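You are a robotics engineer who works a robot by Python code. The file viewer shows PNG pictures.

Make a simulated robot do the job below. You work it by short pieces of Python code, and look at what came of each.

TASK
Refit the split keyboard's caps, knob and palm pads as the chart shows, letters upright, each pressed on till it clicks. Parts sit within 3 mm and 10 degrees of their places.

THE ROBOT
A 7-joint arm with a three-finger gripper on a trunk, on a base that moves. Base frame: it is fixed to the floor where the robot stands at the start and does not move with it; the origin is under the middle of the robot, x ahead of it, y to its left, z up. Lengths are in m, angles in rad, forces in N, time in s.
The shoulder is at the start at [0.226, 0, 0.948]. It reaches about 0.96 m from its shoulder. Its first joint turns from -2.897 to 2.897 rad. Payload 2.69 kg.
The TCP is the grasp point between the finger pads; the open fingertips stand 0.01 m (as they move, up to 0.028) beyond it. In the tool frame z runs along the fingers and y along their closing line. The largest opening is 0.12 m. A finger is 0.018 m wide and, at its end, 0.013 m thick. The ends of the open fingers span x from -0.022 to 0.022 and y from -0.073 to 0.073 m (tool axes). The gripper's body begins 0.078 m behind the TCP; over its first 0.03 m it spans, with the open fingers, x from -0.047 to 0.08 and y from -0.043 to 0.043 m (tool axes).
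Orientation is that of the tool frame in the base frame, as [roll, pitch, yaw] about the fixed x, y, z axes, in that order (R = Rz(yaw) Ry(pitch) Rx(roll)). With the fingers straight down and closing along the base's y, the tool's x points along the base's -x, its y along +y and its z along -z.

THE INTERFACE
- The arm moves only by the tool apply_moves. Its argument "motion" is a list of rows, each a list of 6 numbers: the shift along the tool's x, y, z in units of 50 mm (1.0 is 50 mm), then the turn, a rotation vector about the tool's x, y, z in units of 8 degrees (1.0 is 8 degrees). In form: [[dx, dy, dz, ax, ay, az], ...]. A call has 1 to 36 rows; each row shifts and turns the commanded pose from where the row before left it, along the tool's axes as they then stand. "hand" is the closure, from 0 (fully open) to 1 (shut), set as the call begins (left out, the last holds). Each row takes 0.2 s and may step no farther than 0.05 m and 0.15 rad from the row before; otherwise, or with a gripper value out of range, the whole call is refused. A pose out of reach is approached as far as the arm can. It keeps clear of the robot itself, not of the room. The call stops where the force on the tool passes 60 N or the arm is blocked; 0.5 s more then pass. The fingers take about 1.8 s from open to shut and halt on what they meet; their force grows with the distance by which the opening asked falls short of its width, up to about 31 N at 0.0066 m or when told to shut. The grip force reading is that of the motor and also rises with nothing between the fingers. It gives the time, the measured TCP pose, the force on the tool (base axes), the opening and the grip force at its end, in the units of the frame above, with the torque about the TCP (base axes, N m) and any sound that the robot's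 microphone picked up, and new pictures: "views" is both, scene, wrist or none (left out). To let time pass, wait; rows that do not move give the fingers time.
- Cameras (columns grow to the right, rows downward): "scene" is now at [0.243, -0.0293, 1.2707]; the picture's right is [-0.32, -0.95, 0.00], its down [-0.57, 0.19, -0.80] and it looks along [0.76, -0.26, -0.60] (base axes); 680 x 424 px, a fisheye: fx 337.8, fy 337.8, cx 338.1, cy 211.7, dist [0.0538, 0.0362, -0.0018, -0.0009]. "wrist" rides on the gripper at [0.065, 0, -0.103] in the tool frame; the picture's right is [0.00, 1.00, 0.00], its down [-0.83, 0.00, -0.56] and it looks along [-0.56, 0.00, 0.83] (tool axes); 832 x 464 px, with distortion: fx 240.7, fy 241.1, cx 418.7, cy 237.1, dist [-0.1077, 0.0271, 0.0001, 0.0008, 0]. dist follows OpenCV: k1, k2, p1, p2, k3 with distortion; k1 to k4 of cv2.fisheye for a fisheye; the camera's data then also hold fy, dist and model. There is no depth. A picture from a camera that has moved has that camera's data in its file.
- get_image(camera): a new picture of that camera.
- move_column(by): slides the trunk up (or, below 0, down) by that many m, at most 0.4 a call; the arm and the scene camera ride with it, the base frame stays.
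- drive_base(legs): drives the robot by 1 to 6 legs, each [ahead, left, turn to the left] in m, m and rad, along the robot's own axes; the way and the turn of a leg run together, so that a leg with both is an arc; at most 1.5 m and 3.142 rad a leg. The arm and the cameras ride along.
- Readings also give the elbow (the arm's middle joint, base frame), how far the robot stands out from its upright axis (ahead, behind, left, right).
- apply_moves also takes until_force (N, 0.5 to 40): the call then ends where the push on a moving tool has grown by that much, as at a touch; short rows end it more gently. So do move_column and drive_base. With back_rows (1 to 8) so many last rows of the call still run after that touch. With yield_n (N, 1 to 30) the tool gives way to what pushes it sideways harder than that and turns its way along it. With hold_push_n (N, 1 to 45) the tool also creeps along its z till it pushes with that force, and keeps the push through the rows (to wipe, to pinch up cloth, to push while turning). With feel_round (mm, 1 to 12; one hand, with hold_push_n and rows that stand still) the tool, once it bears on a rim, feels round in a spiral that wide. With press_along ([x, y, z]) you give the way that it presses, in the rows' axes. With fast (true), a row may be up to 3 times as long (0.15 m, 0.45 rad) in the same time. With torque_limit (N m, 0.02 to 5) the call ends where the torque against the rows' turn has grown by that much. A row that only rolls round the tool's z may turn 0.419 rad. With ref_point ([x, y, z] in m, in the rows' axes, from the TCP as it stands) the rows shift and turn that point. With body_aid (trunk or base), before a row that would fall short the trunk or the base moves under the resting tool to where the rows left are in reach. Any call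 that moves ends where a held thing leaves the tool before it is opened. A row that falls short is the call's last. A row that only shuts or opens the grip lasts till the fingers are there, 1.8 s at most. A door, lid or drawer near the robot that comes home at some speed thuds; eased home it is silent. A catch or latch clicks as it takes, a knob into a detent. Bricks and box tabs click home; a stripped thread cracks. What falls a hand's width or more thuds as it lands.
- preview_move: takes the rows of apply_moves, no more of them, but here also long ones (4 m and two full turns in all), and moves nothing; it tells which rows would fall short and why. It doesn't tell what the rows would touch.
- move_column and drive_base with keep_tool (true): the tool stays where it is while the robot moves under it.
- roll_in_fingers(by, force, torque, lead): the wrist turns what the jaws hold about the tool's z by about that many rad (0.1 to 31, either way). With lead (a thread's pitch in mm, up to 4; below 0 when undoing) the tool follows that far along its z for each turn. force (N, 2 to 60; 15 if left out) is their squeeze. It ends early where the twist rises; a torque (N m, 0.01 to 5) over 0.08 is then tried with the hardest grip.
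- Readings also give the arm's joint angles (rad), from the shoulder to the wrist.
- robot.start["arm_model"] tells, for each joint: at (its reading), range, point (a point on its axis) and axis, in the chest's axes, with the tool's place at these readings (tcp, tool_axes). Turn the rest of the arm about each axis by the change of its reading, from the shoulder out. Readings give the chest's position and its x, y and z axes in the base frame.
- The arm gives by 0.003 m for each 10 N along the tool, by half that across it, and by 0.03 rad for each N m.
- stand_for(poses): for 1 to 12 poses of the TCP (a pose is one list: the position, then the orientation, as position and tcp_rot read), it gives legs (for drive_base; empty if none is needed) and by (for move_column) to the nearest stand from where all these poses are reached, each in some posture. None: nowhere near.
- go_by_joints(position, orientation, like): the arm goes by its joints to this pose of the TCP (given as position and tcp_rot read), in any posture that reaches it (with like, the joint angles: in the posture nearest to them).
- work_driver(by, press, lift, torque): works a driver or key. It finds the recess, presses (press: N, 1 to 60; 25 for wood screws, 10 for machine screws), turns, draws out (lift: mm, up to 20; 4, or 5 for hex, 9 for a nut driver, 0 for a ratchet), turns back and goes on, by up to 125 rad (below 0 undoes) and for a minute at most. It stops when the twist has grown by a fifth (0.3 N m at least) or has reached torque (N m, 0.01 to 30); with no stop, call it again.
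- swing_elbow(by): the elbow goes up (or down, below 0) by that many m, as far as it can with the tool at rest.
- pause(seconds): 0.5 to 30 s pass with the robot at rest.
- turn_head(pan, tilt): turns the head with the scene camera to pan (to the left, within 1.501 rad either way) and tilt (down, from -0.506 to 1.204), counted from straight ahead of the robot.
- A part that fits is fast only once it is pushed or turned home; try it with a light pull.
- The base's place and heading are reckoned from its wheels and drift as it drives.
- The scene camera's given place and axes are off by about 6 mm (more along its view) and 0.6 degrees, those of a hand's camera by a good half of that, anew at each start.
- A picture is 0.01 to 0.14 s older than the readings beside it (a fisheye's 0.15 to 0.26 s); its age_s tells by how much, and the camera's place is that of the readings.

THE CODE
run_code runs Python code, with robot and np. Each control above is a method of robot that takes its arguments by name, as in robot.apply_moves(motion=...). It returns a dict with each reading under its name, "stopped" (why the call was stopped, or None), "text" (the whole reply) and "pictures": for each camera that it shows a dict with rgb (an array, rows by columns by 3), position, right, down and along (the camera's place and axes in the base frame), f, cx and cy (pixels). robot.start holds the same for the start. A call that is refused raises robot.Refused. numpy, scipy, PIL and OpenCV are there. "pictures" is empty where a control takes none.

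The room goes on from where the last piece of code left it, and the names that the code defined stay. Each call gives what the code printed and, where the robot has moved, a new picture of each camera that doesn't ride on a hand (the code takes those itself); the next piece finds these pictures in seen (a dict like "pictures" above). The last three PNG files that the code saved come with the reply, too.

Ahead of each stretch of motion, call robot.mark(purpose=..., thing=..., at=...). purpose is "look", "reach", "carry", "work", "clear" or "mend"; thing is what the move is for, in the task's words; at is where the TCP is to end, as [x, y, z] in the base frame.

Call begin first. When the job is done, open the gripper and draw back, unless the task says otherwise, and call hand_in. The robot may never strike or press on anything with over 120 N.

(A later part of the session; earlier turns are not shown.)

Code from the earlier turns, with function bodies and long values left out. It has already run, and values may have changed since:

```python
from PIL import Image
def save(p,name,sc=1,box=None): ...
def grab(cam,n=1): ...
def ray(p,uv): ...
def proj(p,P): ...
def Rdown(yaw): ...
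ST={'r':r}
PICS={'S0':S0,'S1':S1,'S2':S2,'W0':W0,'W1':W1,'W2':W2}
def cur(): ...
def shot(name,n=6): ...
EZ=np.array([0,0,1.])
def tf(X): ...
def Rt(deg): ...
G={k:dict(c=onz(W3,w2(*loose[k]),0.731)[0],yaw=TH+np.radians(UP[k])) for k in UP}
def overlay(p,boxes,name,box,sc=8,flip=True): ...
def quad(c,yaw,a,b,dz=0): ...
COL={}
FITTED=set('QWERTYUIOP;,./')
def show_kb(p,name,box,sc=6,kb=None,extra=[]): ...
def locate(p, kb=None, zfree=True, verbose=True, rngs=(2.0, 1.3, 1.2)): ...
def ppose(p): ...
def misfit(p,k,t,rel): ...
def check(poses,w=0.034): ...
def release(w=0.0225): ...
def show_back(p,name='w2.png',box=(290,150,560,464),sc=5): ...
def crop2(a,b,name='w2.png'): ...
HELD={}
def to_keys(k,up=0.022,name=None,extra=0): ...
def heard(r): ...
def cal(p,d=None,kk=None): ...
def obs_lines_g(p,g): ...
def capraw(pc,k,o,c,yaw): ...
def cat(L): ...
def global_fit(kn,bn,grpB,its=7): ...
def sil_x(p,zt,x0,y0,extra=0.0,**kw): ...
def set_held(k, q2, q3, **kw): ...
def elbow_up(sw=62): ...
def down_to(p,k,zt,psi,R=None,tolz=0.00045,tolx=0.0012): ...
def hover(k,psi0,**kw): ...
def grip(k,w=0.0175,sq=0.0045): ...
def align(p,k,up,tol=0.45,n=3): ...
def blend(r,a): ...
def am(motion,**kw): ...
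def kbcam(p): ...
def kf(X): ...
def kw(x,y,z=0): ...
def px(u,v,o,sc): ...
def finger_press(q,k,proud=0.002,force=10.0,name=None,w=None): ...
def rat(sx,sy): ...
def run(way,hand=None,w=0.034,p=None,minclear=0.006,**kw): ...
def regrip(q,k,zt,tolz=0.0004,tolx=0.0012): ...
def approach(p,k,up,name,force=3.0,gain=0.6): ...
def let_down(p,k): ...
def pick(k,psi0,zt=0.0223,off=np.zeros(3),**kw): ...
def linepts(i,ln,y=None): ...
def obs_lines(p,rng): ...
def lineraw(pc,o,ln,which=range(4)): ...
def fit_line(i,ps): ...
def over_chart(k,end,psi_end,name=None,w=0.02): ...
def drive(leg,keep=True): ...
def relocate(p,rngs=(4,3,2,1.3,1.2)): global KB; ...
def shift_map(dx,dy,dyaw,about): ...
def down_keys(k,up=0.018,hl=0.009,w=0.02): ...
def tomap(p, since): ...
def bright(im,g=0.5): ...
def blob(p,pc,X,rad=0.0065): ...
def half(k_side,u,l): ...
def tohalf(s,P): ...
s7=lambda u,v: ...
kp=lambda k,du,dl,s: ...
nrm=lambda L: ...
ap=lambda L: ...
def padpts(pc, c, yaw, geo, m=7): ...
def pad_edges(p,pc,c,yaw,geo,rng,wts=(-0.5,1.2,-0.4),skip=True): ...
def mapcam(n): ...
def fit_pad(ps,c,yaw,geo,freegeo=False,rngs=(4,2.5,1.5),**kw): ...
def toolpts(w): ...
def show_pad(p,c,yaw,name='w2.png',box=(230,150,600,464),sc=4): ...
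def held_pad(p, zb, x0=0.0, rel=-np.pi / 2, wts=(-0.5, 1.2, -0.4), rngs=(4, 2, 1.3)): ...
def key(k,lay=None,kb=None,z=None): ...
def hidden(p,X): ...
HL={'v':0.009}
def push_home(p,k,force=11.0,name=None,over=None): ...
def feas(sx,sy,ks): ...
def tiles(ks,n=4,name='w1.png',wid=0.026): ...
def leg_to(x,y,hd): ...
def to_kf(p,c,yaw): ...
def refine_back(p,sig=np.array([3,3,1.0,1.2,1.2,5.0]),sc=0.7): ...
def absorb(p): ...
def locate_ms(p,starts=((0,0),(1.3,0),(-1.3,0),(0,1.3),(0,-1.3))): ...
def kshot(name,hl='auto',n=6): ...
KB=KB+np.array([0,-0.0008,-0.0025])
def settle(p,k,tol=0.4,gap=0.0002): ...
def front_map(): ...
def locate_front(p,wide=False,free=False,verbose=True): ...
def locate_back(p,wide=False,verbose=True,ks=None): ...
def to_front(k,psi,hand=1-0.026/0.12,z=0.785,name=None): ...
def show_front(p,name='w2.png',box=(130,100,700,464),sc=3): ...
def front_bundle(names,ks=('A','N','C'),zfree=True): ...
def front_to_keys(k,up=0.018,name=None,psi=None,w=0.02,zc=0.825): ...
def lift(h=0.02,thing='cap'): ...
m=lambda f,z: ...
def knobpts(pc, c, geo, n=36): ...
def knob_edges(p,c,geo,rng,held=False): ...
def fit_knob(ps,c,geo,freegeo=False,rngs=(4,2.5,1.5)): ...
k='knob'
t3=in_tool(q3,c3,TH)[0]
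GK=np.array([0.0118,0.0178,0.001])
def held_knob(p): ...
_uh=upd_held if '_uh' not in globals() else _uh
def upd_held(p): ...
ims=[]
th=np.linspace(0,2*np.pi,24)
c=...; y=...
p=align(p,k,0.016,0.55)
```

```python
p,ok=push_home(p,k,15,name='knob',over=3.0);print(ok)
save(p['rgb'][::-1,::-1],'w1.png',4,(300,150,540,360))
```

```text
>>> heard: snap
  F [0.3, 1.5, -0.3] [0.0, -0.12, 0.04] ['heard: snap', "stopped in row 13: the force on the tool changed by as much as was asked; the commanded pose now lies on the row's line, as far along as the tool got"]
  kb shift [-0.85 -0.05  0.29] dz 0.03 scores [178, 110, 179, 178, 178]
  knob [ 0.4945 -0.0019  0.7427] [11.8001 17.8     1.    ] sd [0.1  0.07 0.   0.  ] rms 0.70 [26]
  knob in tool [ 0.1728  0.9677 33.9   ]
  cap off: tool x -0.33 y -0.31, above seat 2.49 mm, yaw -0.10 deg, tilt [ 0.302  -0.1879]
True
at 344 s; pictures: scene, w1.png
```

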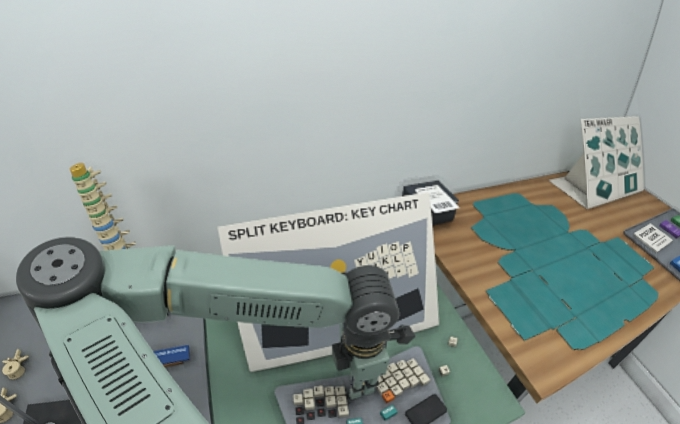

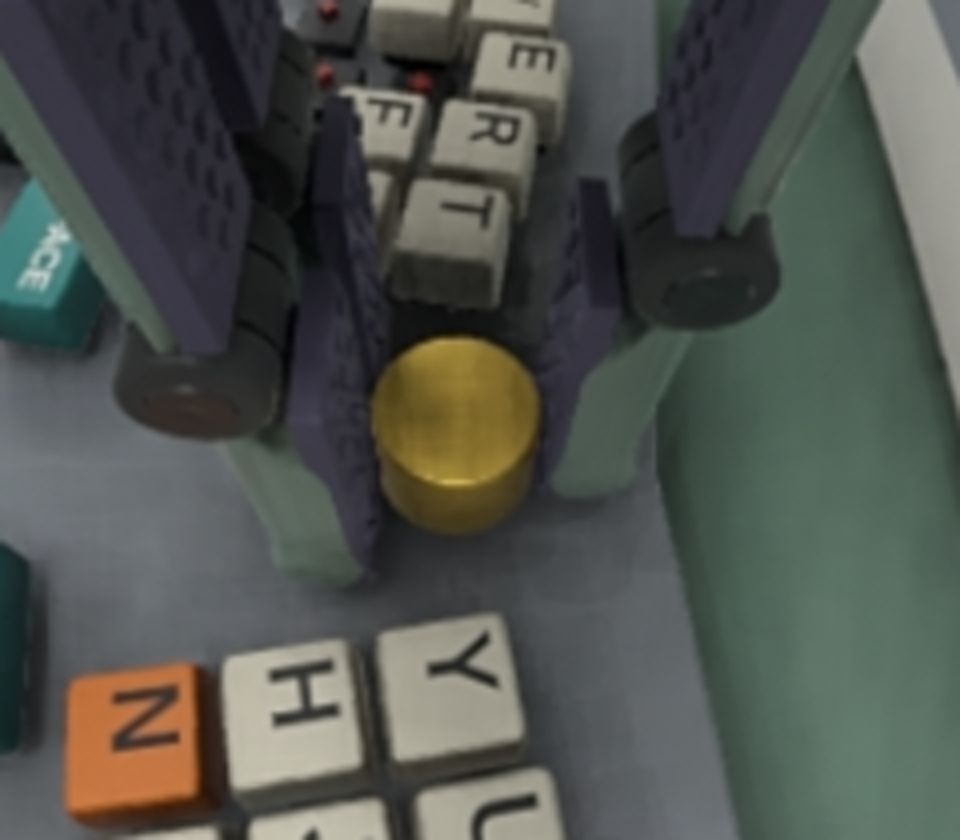

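```python
FITTED.add('knob');HL['v']=0.009
robot.mark(purpose='clear',thing='knob',at=[float(v) for v in cur()[0]+EZ*0.025])
r=release(0.03);print(r['grip_width'],heard(r));lift(0.025,'knob')
q=kshot('knob8',None);save(q['rgb'][::-1,::-1],'w1.png',3,(230,130,630,464))
print('left');feas(0.228,0.31,[('V',128),('X',-11),('X',79),('Z',115)])
k='D';p,psi=hover(k,11);print(psi);show_back(p,box=(250,120,590,464),sc=4)
```

```text
0.0299 ['mean force: [0.08, 0.16, 0.21]']
  lift []
  kb shift [-0.47  0.46 -2.26] dz 0.39 scores [265, 174, 265, 265, 160]
left
  V 128 d 0.645 ['sw40 e0.000 fc 0.058 q4 1.12', 'sw51 e0.000 fc 0.063 q4 1.12']
  X -11 d 0.648 ['sw40 e0.000 fc 0.089 q4 1.11', 'sw51 e0.000 fc 0.088 q4 1.11']
  X 79 d 0.648 ['sw40 e0.000 fc 0.090 q4 1.11', 'sw51 e0.000 fc 0.089 q4 1.11']
  Z 115 d 0.679 ['sw40 e0.000 fc 0.054 q4 0.88', 'sw51 e0.000 fc 0.059 q4 0.88']
  rows 20 {'chart': 0.015, 'wall': 0.062, 'gusset': 0.043, 'printer': 0.363} 
  t 350.3 err [-1.1697  0.6226  0.8   ] F [-0.6, -1.3, 0.3] w 0.0262 0.1 q [-0.532, 1.588, 1.583, 1.265, 1.55, 1.566, 2.206]
  tf tcp [0.8506 0.0862 0.8068] elbow [0.5616 0.3016 1.0438] wrist [0.8515 0.0852 1.0421] forearm axis to chart edge 0.060
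  elbow up 0.166 swivel 57.0  []
  back corr [ 0.4  0.4 -1.4 -0.6  1.3 -2.3] sd [0.09 0.09 0.11] rms 0.73 DVXZ [24, 20, 0, 0]
  cap in tool (array([0.0004, 0.0001, 0.073 ]), np.float64(-1.5719890244812986))
11.074039690750382
at 352 s; pictures: scene, w1.png, w2.png
```

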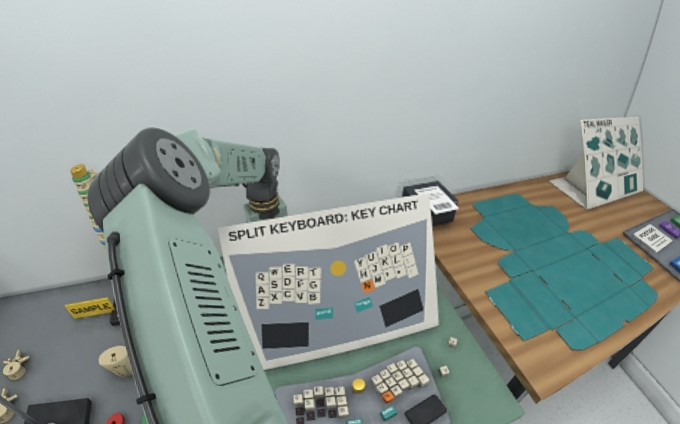

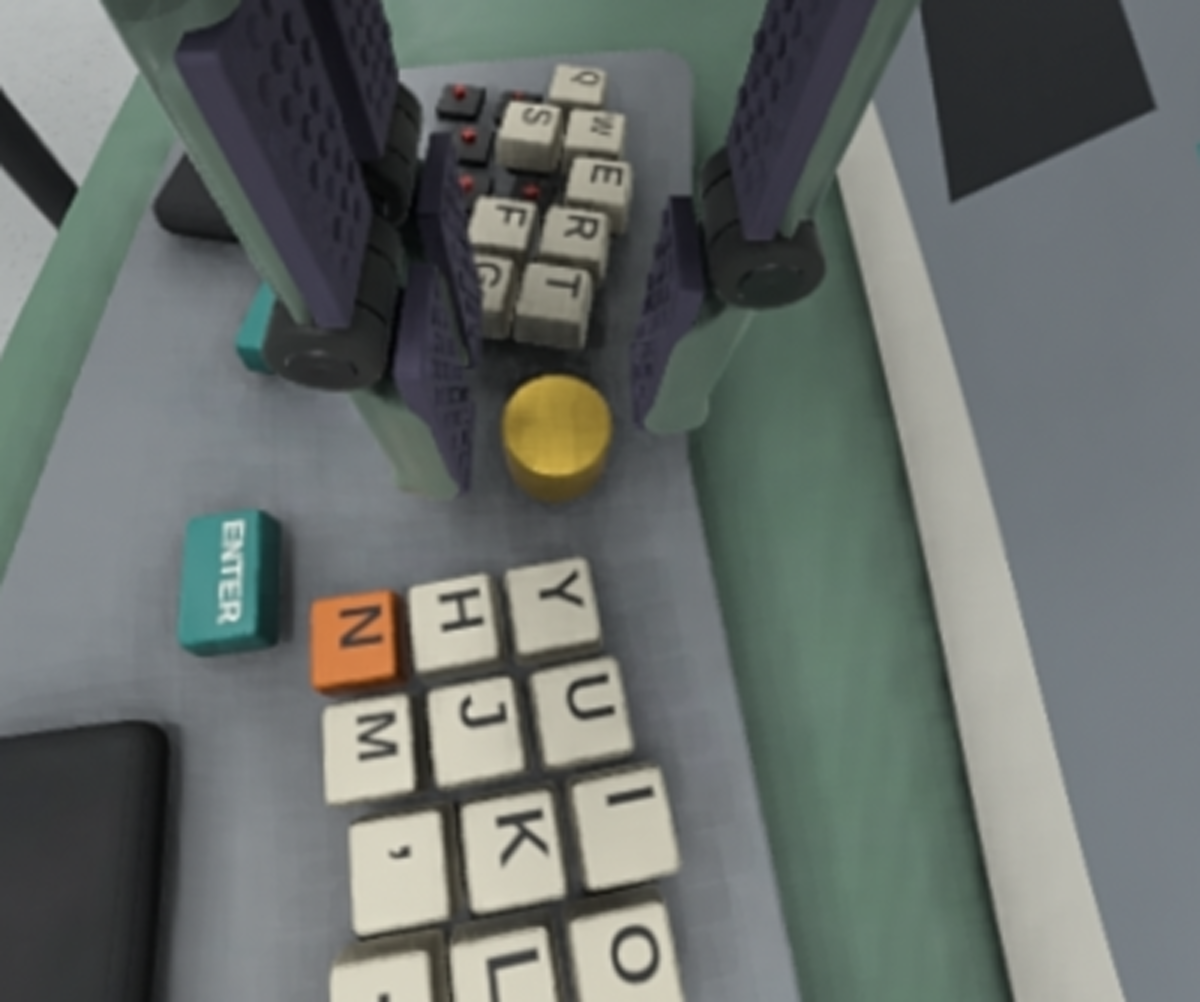

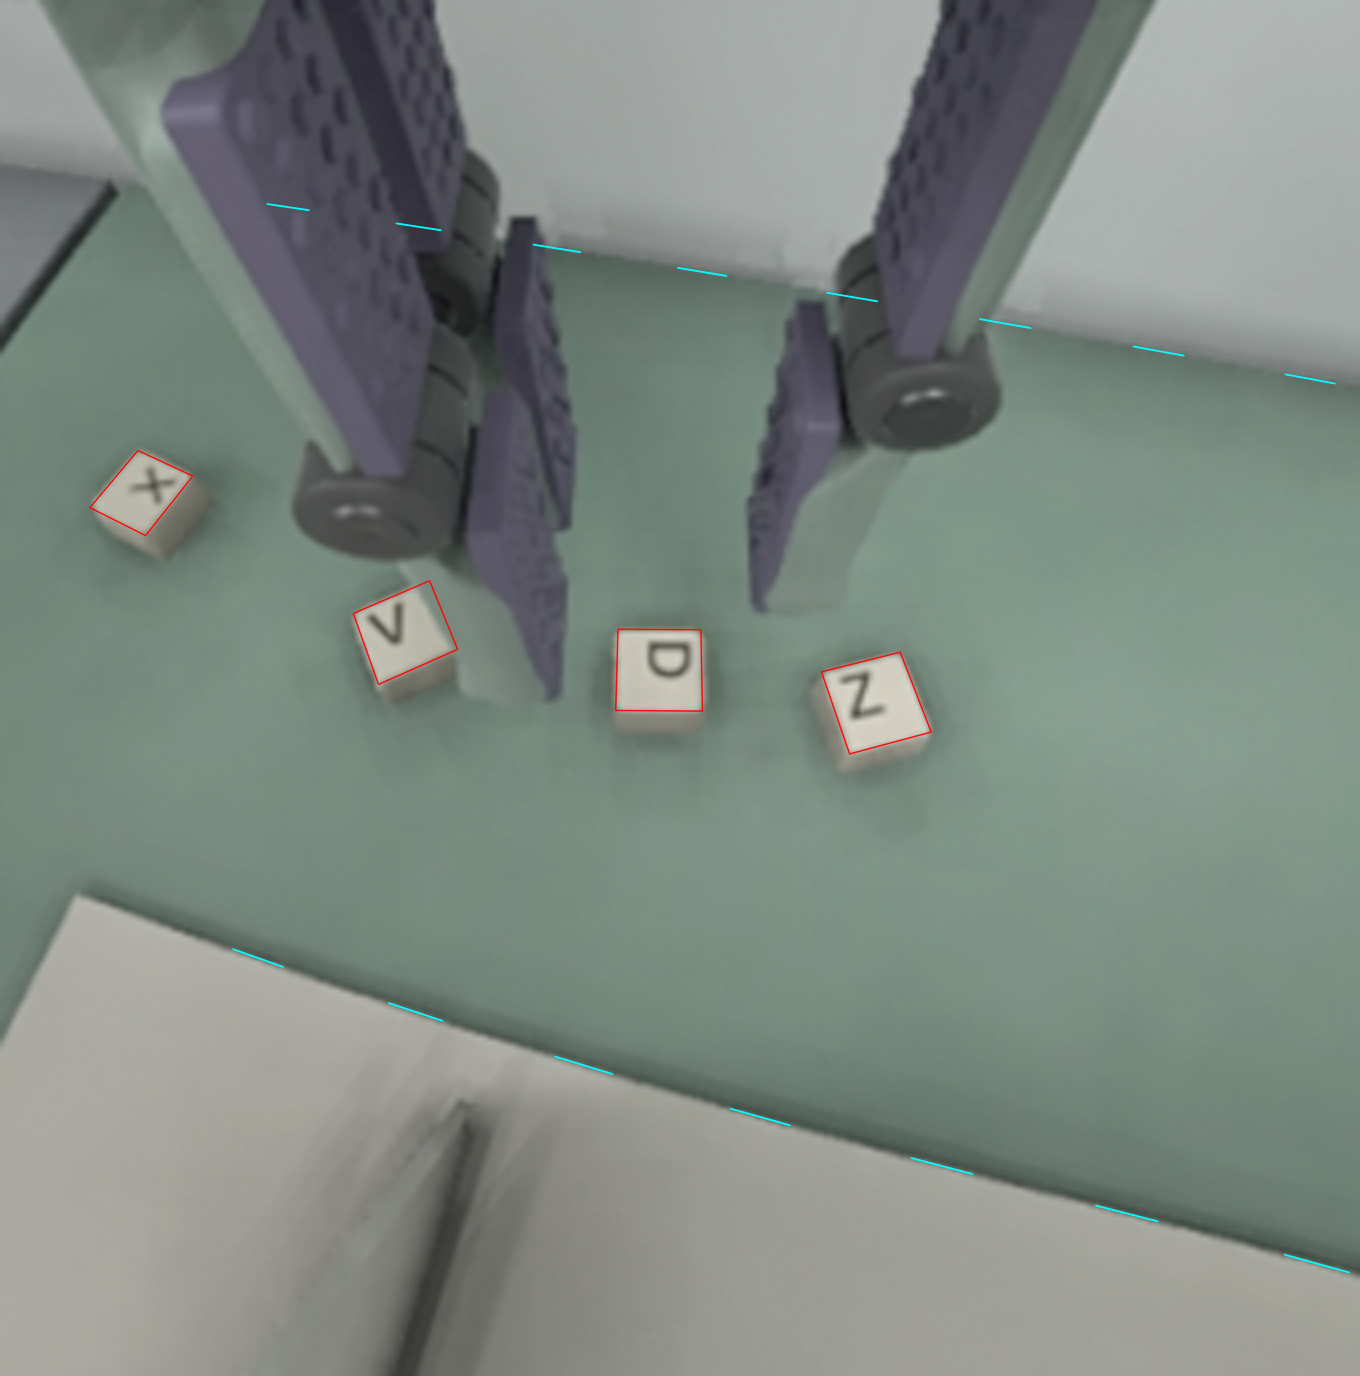

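```python
print(check([(G[k]['c']+EZ*0.0219,Rt(psi))],0.026))
q2=down_to(p,k,0.0219,psi,tolz=0.00068);q3=grip(k);set_held(k,q2,q3);crop2(q2,q3)
```

```text
{'chart': 0.055, 'wall': 0.062, 'gusset': 0.031, 'printer': 0.363}
  forearm will be 0.065 off
  tf tcp [0.8522 0.0858 0.7542] elbow [0.5652 0.2437 1.1453] wrist [0.8521 0.0867 0.9907] forearm axis to chart edge 0.064
  swivel 46.4 F [1.0, 0.2, -0.4] []
  back corr [ 0.1  0.6 -0.2 -0.8  1.3 -2.7] sd [0.05 0.06 0.08] rms 0.83 DXZ [19, 12, 0, 0]
  cap in tool [ 0.5896  0.5199 20.4701] rel -90.1
  back corr [ 1.1  0.4 -1.  -1.   1.1 -3.2] sd [0.05 0.06 0.08] rms 0.86 DXZ [20, 11, 0, 0]
  cap in tool [-0.8466  0.2836 21.9564] rel -90.1
  grip 0.0176 17.7 [0.0, -0.4, 0.2] ['mean force: [0.17, -0.2, 0.0]']
  back corr [ 1.   0.4 -0.9 -1.   0.9 -3.2] sd [0.05 0.08 0.08] rms 0.79 XZ [20, 12, 0, 0]
  held z 21.79, x by outline [-0.5611 -2.172 ] by map+letter -0.66 ncc 0.99
at 355 s; pictures: scene, w2.png
```

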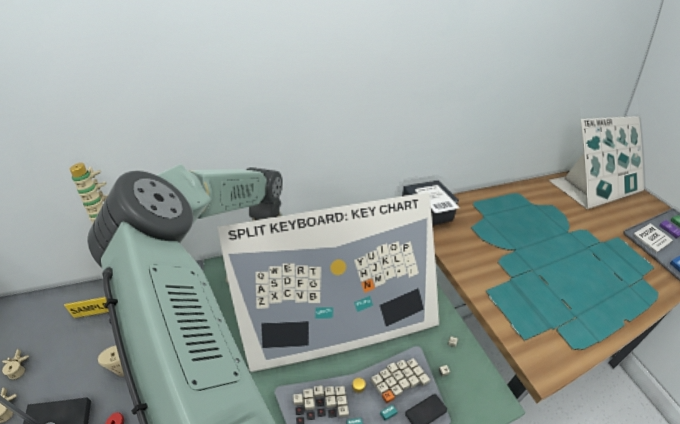

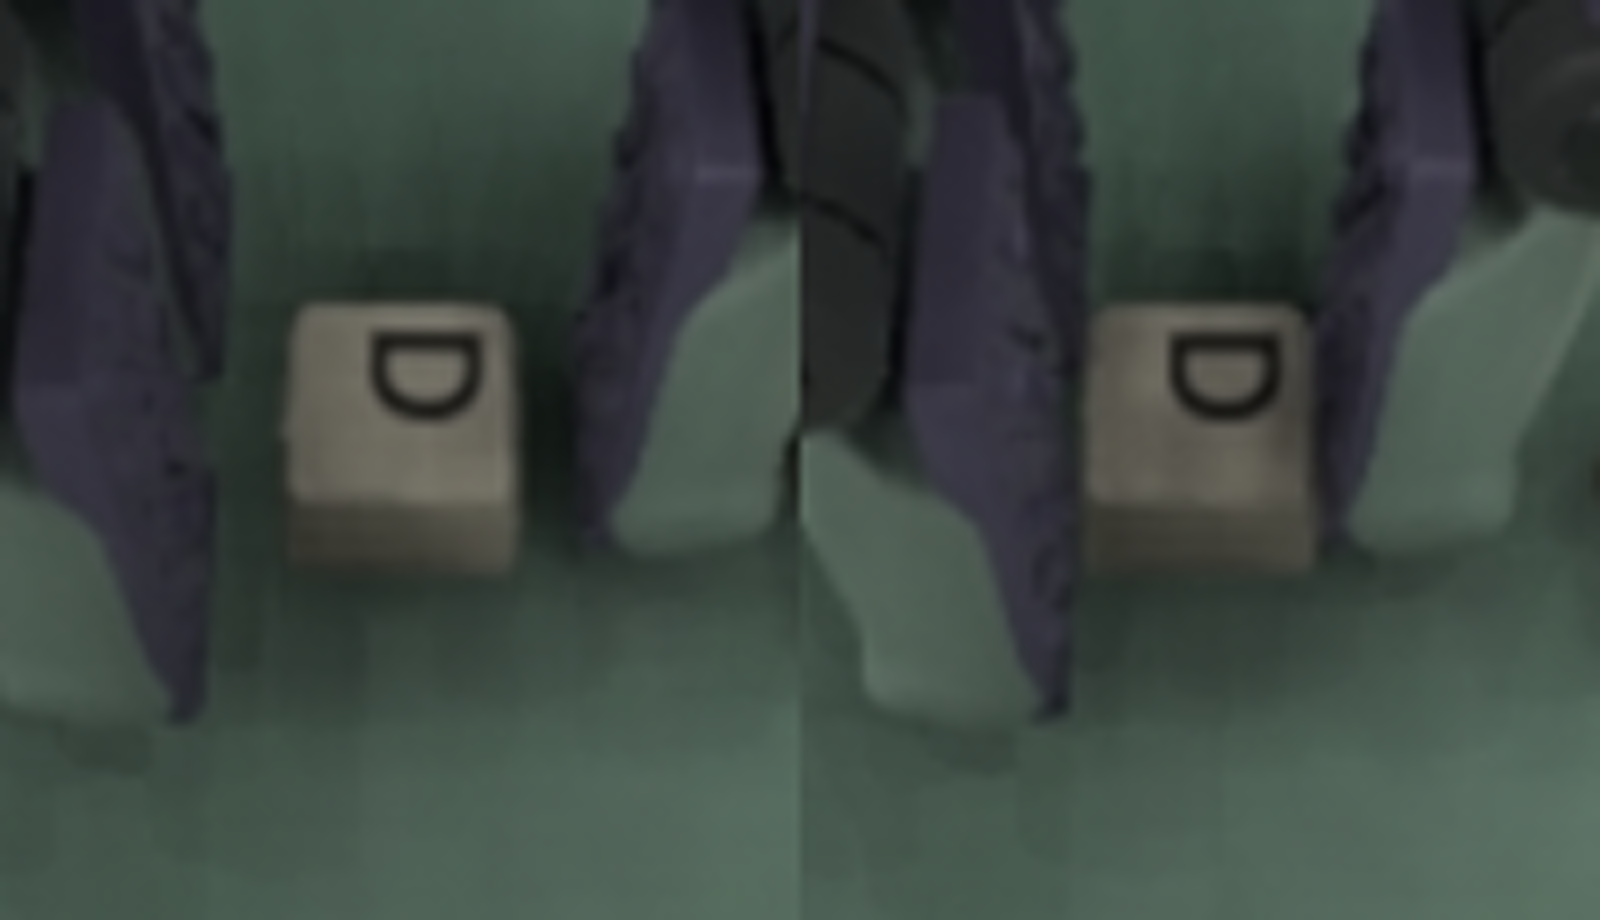

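```python
assert q3['r']['grip_width']>0.017
HELD['t0'][0]-=0.0002;HELD['t']=HELD['t0'].copy()
t,rel=HELD['t'],HELD['rel'];c,y=key(k)
robot.mark(purpose='carry',thing='cap D',at=[float(v) for v in c-Rdown(y-rel)@t])
over_chart(k,(0.555,0.082,0.925),68)
leg=leg_to(0.0,0.305,0.125);leg[2]=0.0;print(leg)
drive(leg)
p=shot('Dd');p['fitted']=set(x for x in FITTED if x in COL or x in('SPACE','ENTER'));p['held']=0.009;p['E']=np.zeros(6)
show_kb(p,'w1.png',(230,164,630,464),4)
```

```text
rows 17 {'chart': 0.013, 'wall': 0.063, 'gusset': 0.035, 'printer': 0.364} 
  t 359.3 err [0.3558 2.2647 0.7   ] F [0.5, -0.1, -0.4] w 0.0176 17.7 q [-1.04, 1.895, 1.307, 2.318, 1.155, 1.538, 0.639]
[-0.004258964810129206, 0.1512315954576209, 0.0]
  base [0.2972, -0.0232, 0.121] shoulder [0.232  0.304  1.0365] tcp [0.5558 0.0844 0.9251] None [] []
at 363 s; pictures: scene, w1.png
```

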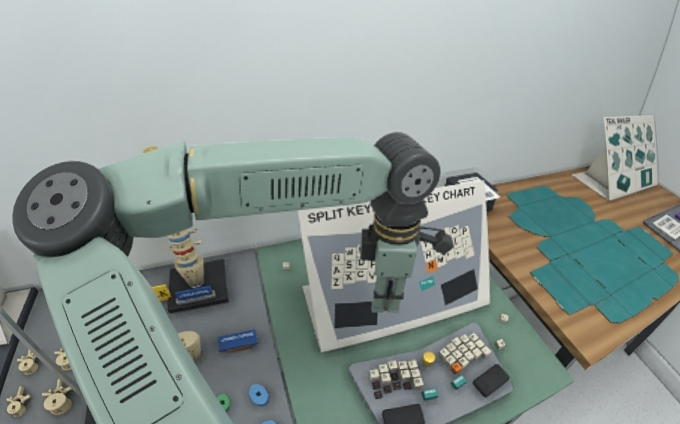

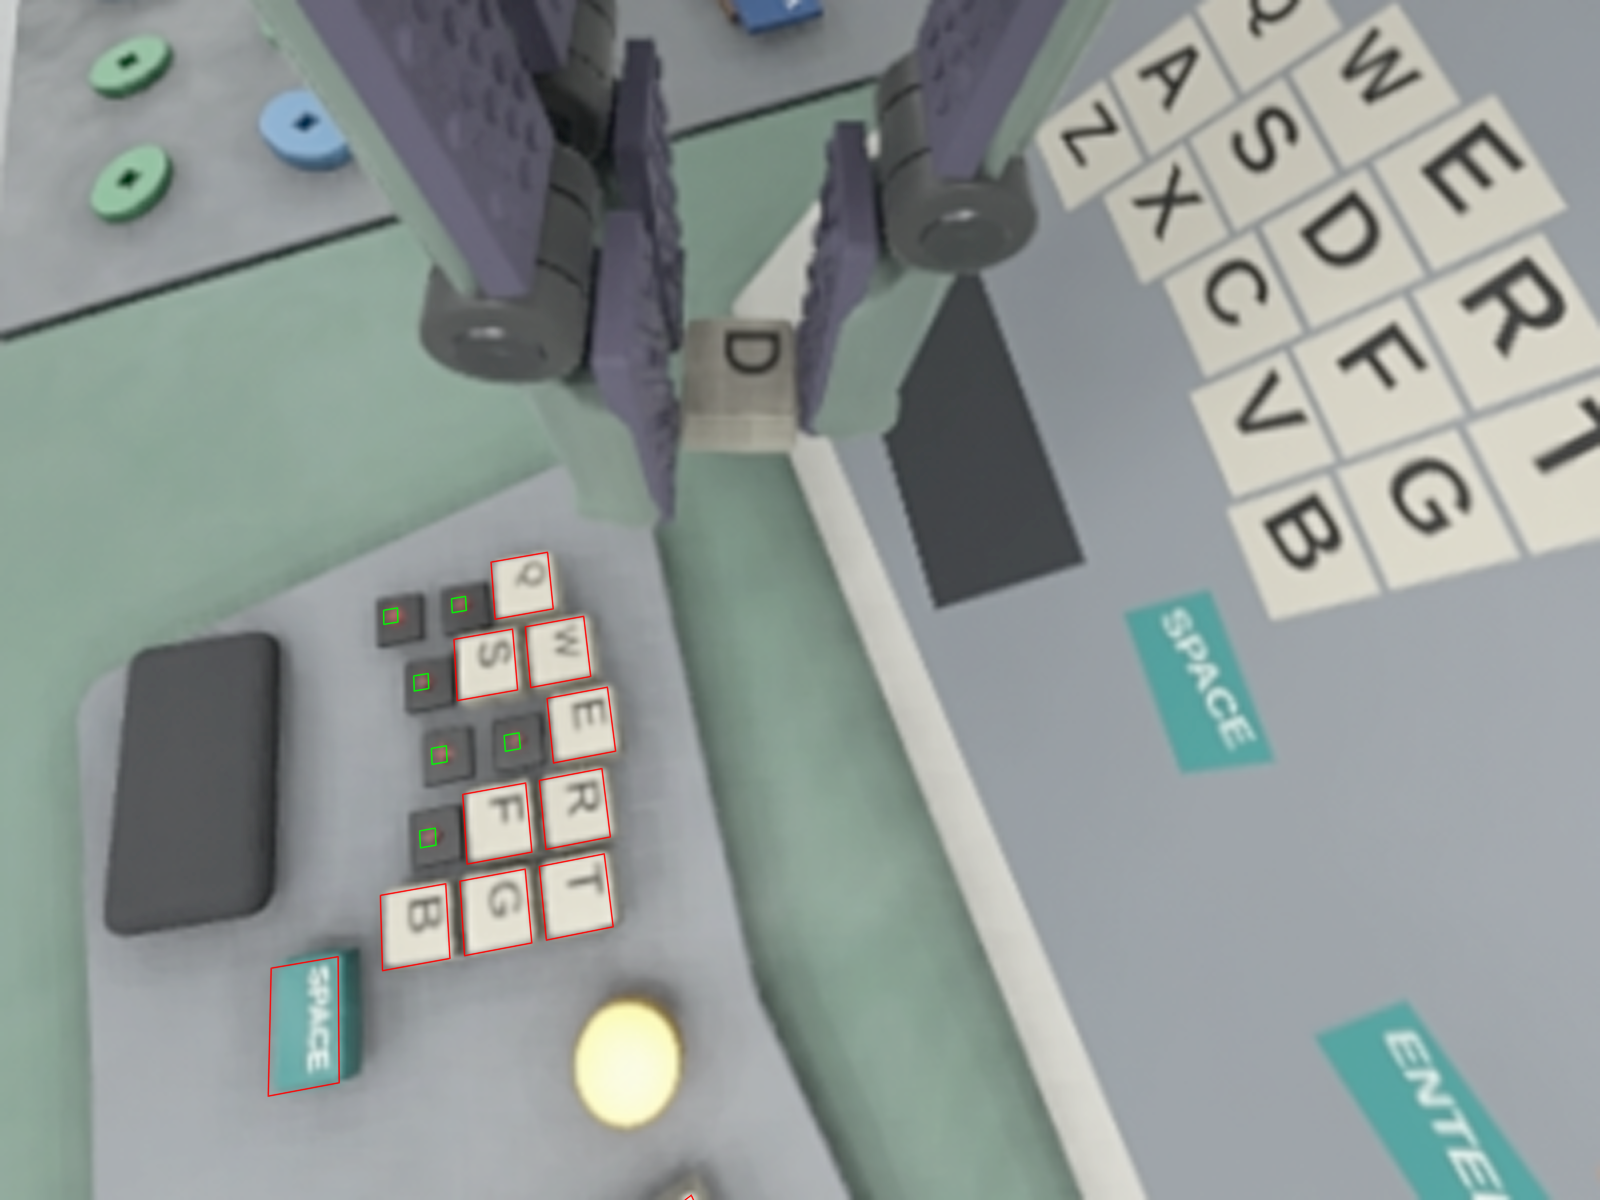

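```python
locate(p,rngs=(3,2,1.3,1.2))
s=grab('scene',4);save(s,'w1.png',4,(0,180,300,424))
for uv in ((3,320),(50,365),(90,400),(185,345),(150,152)):
    d=ray(s,np.array([uv],float)).ravel();o=s['position'];print(uv,[tf(o+d*(z-o[2])/d[2]).round(2).tolist() for z in (1.1,1.0,0.9,0.8,0.72)])
print(tf(ST['r']['elbow']))
```

```text
kb shift mm [0.5932 0.392 ] yaw -0.05 dz -1.05 sd [0.1099 0.0534 1.2584 0.3018] rms 0.44 adzxcvTBGSFQWER
(3, 320) [[0.51, 0.58, 1.1], [0.61, 0.7, 1.0], [0.71, 0.82, 0.9], [0.81, 0.93, 0.8], [0.89, 1.03, 0.72]]
(50, 365) [[0.44, 0.5, 1.1], [0.51, 0.58, 1.0], [0.58, 0.67, 0.9], [0.65, 0.75, 0.8], [0.71, 0.82, 0.72]]
(90, 400) [[0.39, 0.45, 1.1], [0.45, 0.51, 1.0], [0.51, 0.58, 0.9], [0.56, 0.64, 0.8], [0.61, 0.69, 0.72]]
(185, 345) [[0.43, 0.36, 1.1], [0.5, 0.39, 1.0], [0.57, 0.42, 0.9], [0.64, 0.45, 0.8], [0.7, 0.48, 0.72]]
(150, 152) [[0.87, 0.44, 1.1], [1.11, 0.5, 1.0], [1.35, 0.57, 0.9], [1.6, 0.63, 0.8], [1.79, 0.68, 0.72]]
[0.5311 0.444  1.182 ]
at 363 s; pictures: w1.png
```

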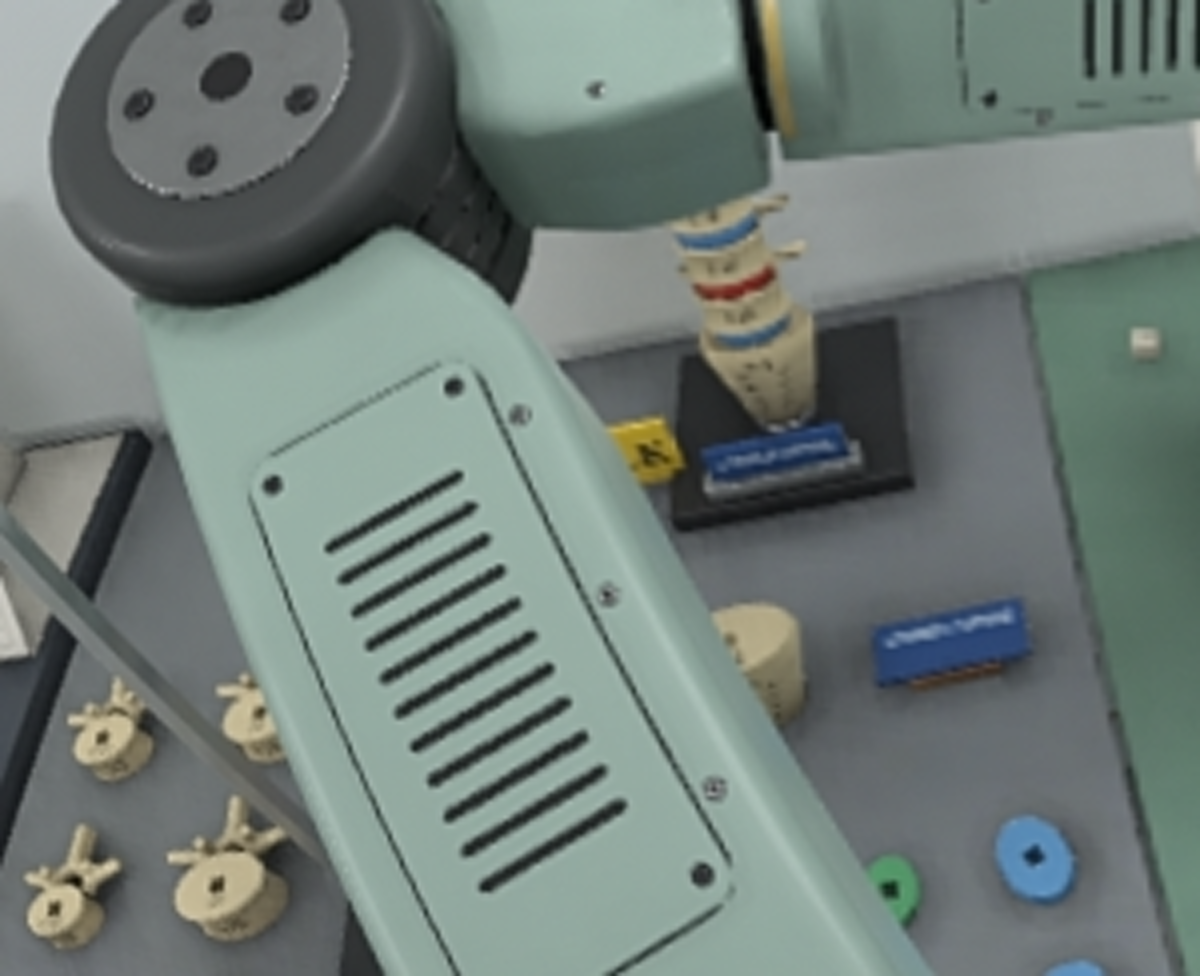

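```python
KB=KB+np.array([0.0003,0.0003,0]);p=down_keys(k,0.018);locate_ms(p);print(p['kb']-KB)
upd_held(p);misfit(p,k,HELD['t'],HELD['rel'])
p=approach(p,k,0.005,k+'5');p=settle(p,k,0.68)
save(p['rgb'][::-1,::-1],'w1.png',5,(300,150,540,360))
```

```text
rows 5 {'chart': 0.087, 'wall': 0.369, 'gusset': 0.13, 'printer': 0.451} 
  t 364.3 err [-0.9728  1.6031 -0.1327] F [1.0, -0.9, -0.1] w 0.0176 17.8 q [-0.433, 1.848, 1.703, 2.346, 1.461, 1.29, -0.124]
  kb shift [-0.11  0.36  1.06] dz 0.19 scores [93, 93, 93, 93, 93]
[-0.0001  0.0004  0.0011]
  held at [-0.8661  0.3862 21.7945] rel -90.5 ncc 0.99
  cap off: tool x -1.56 y 0.83, above seat 17.40 mm, yaw 0.06 deg, tilt [0.115  0.2707]
  cap off: tool x -1.56 y 0.83, above seat 17.40 mm, yaw 0.06 deg, tilt [0.115  0.2707]
  F [-0.6, 0.2, 0.0] []
  kb shift [-0.7   0.34  3.31] dz 0.62 scores [75, 44, 75, 75, 44]
  held at [-0.8512  0.3735 21.7945] rel -90.3 ncc 0.99
  cap off: tool x -0.50 y -2.02, above seat 5.50 mm, yaw -0.11 deg, tilt [0.1017 0.2129]
  cmd [0.2959 1.3874 0.2385] F [0.7, -0.1, -0.1] [-0.417, 1.833, 1.737, 2.337, 1.492, 1.276, -0.133]
  kb shift [ 0.89  0.05 -1.04] dz 0.33 scores [79, 80, 51, 79, 47]
  held at [-0.84    0.358  21.7945] rel -90.0 ncc 0.99
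  cap off: tool x 0.47 y -0.60, above seat 5.25 mm, yaw 0.18 deg, tilt [0.1439 0.1752]
  cmd [-0.3768  0.3874  0.9899] F [-0.7, 1.1, -0.3] [-0.417, 1.831, 1.74, 2.335, 1.496, 1.276, -0.133]
  kb shift [-1.34  0.5  -3.39] dz 0.75 scores [81, 42, 81, 81, 50]
  held at [-0.8434  0.373  21.7945] rel -90.2 ncc 0.99
  cap off: tool x 0.44 y -0.48, above seat 4.21 mm, yaw 0.27 deg, tilt [0.0022 0.2555]
at 366 s; pictures: scene, w1.png
```

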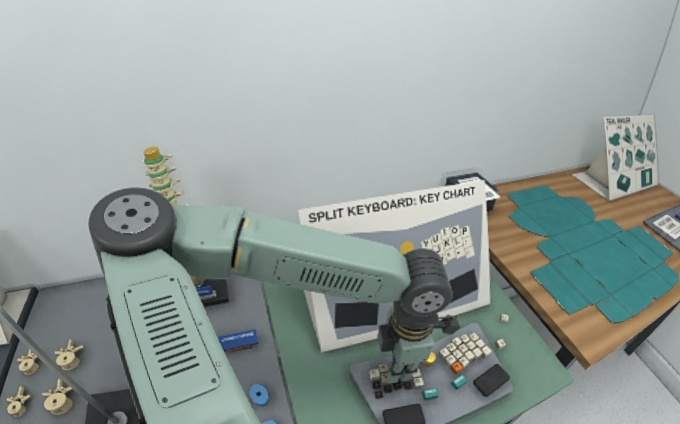

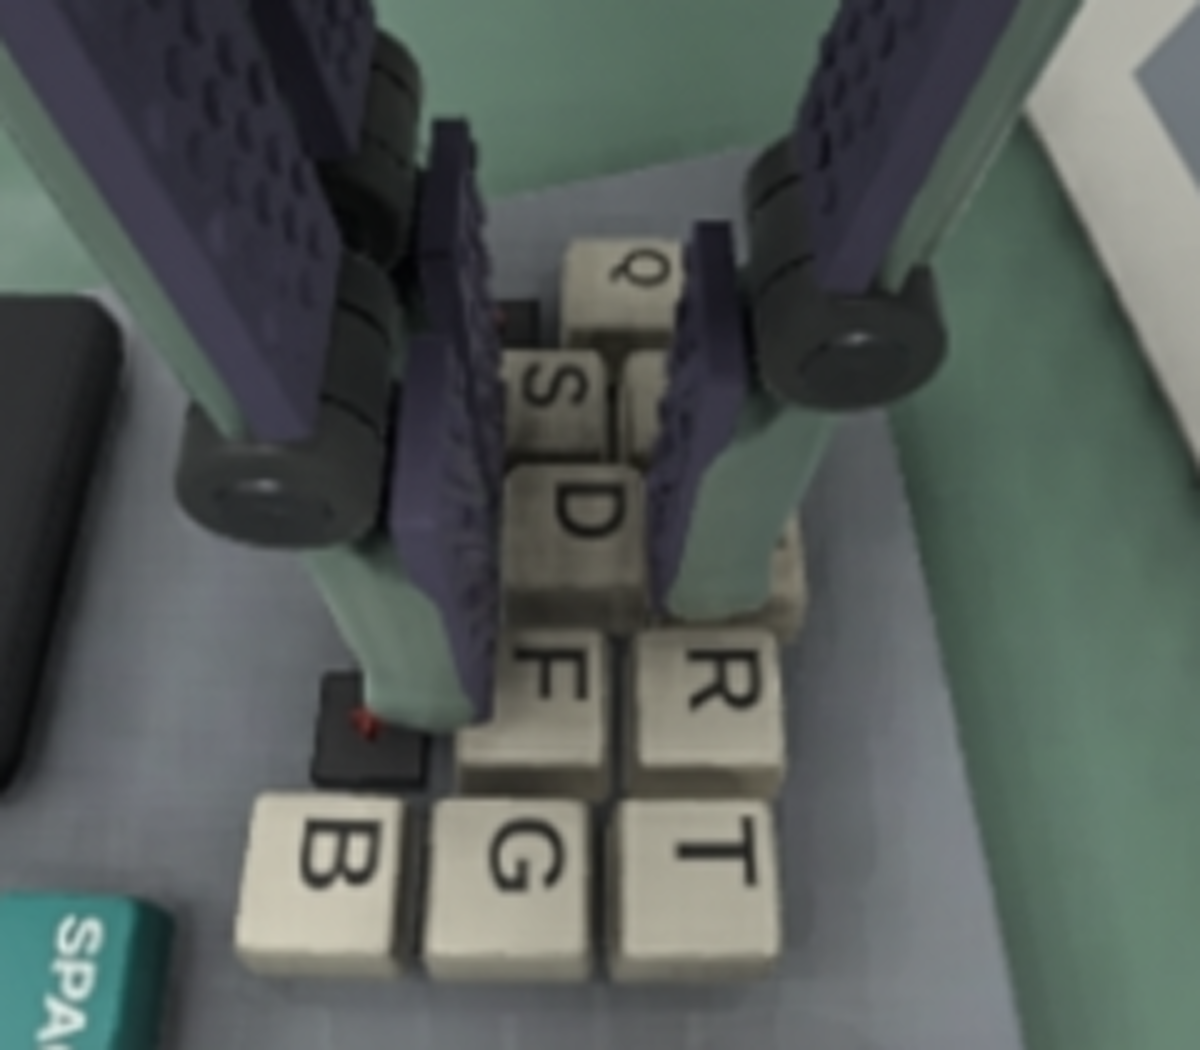

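```python
q,ok=let_down(p,k);print(ok)
if ok:
    p,ok=finger_press(q,k);print(ok);save(p['rgb'][::-1,::-1],'w1.png',5,(300,150,540,360))
```

```text
kb shift [ 0.71 -0.43 -1.5 ] dz 1.46 scores [85, 88, 53, 84, 84]
  if resting 1.8 proud: off [ 0.1955 -0.3076] turned 0.3 ncc 0.96
True
  >>> heard: snap
STOPPED stopped in row 10: the force on the tool changed by as much as was asked; the commanded pose now lies on the row's line, as far along as the tool got
  F [0.0, 0.1, 1.1] [-0.03, -0.03, 0.0] ['heard: snap', 'stopped in row 10:']
  kb shift [-0.08 -1.07 -3.32] dz -0.78 scores [93, 93, 55, 93, 93]
  tip over seat [0.678  0.3717 0.0747]
True
at 370 s; pictures: scene, w2.png, w1.png
```

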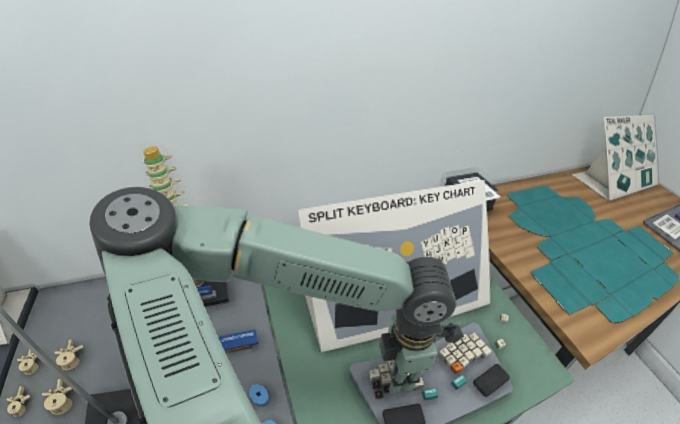

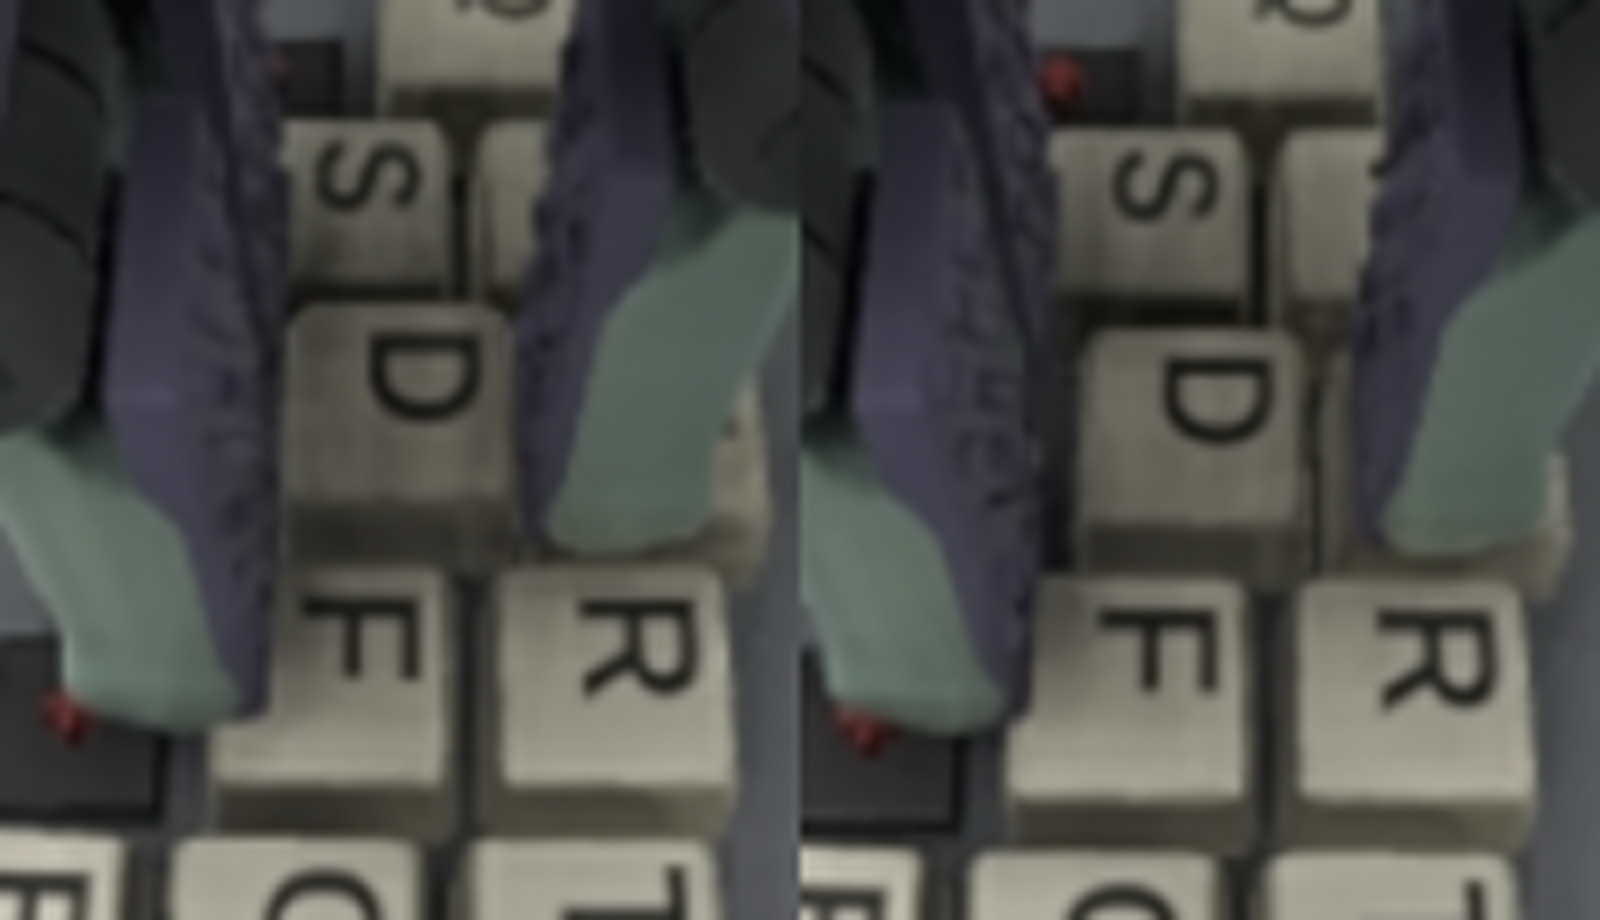

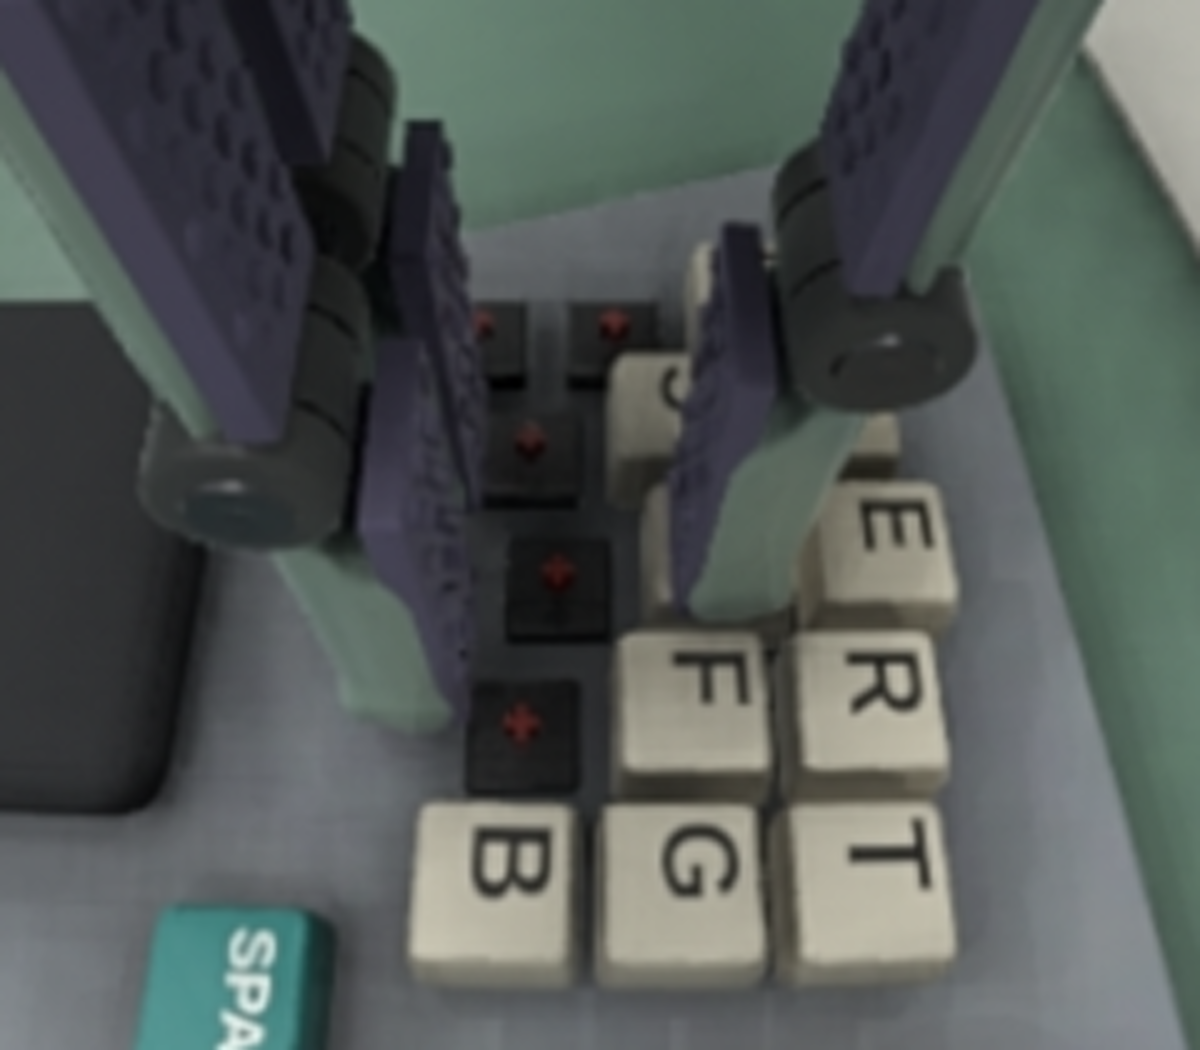

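```python
k='V';p,psi=hover(k,128);print(psi);locate_back(p,True);show_back(p,box=(250,120,590,464),sc=4)
```

```text
rows 20 {'chart': 0.027, 'wall': 0.047, 'gusset': 0.056, 'printer': 0.383} 
  t 374.3 err [ 0.3823 -0.7154  0.5   ] F [0.7, 0.7, 0.3] w 0.026 0.2 q [-0.316, 1.681, 1.724, 1.164, 1.41, 1.473, 0.072]
  tf tcp [0.8495 0.1353 0.8065] elbow [0.5825 0.3801 1.0709] wrist [0.8482 0.1362 1.0421] forearm axis to chart edge 0.079
  elbow up 0.120 swivel 57.8  []
  back corr [-0.8  1.8 -1.5 -0.5  0.9 -1.5] sd [0.11 0.11 0.14] rms 0.83 VZ [12, 11, 0, 0]
  cap in tool (array([0.0009, 0.0001, 0.0724]), np.float64(-1.5660511292134487))
128.10422335828395
  back corr [-0.8  1.8 -1.5 -0.5  0.9 -2.3] sd [0.12 0.11 0.14] rms 0.84 VZ [12, 11, 0, 0]
at 376 s; pictures: scene, w2.png
```

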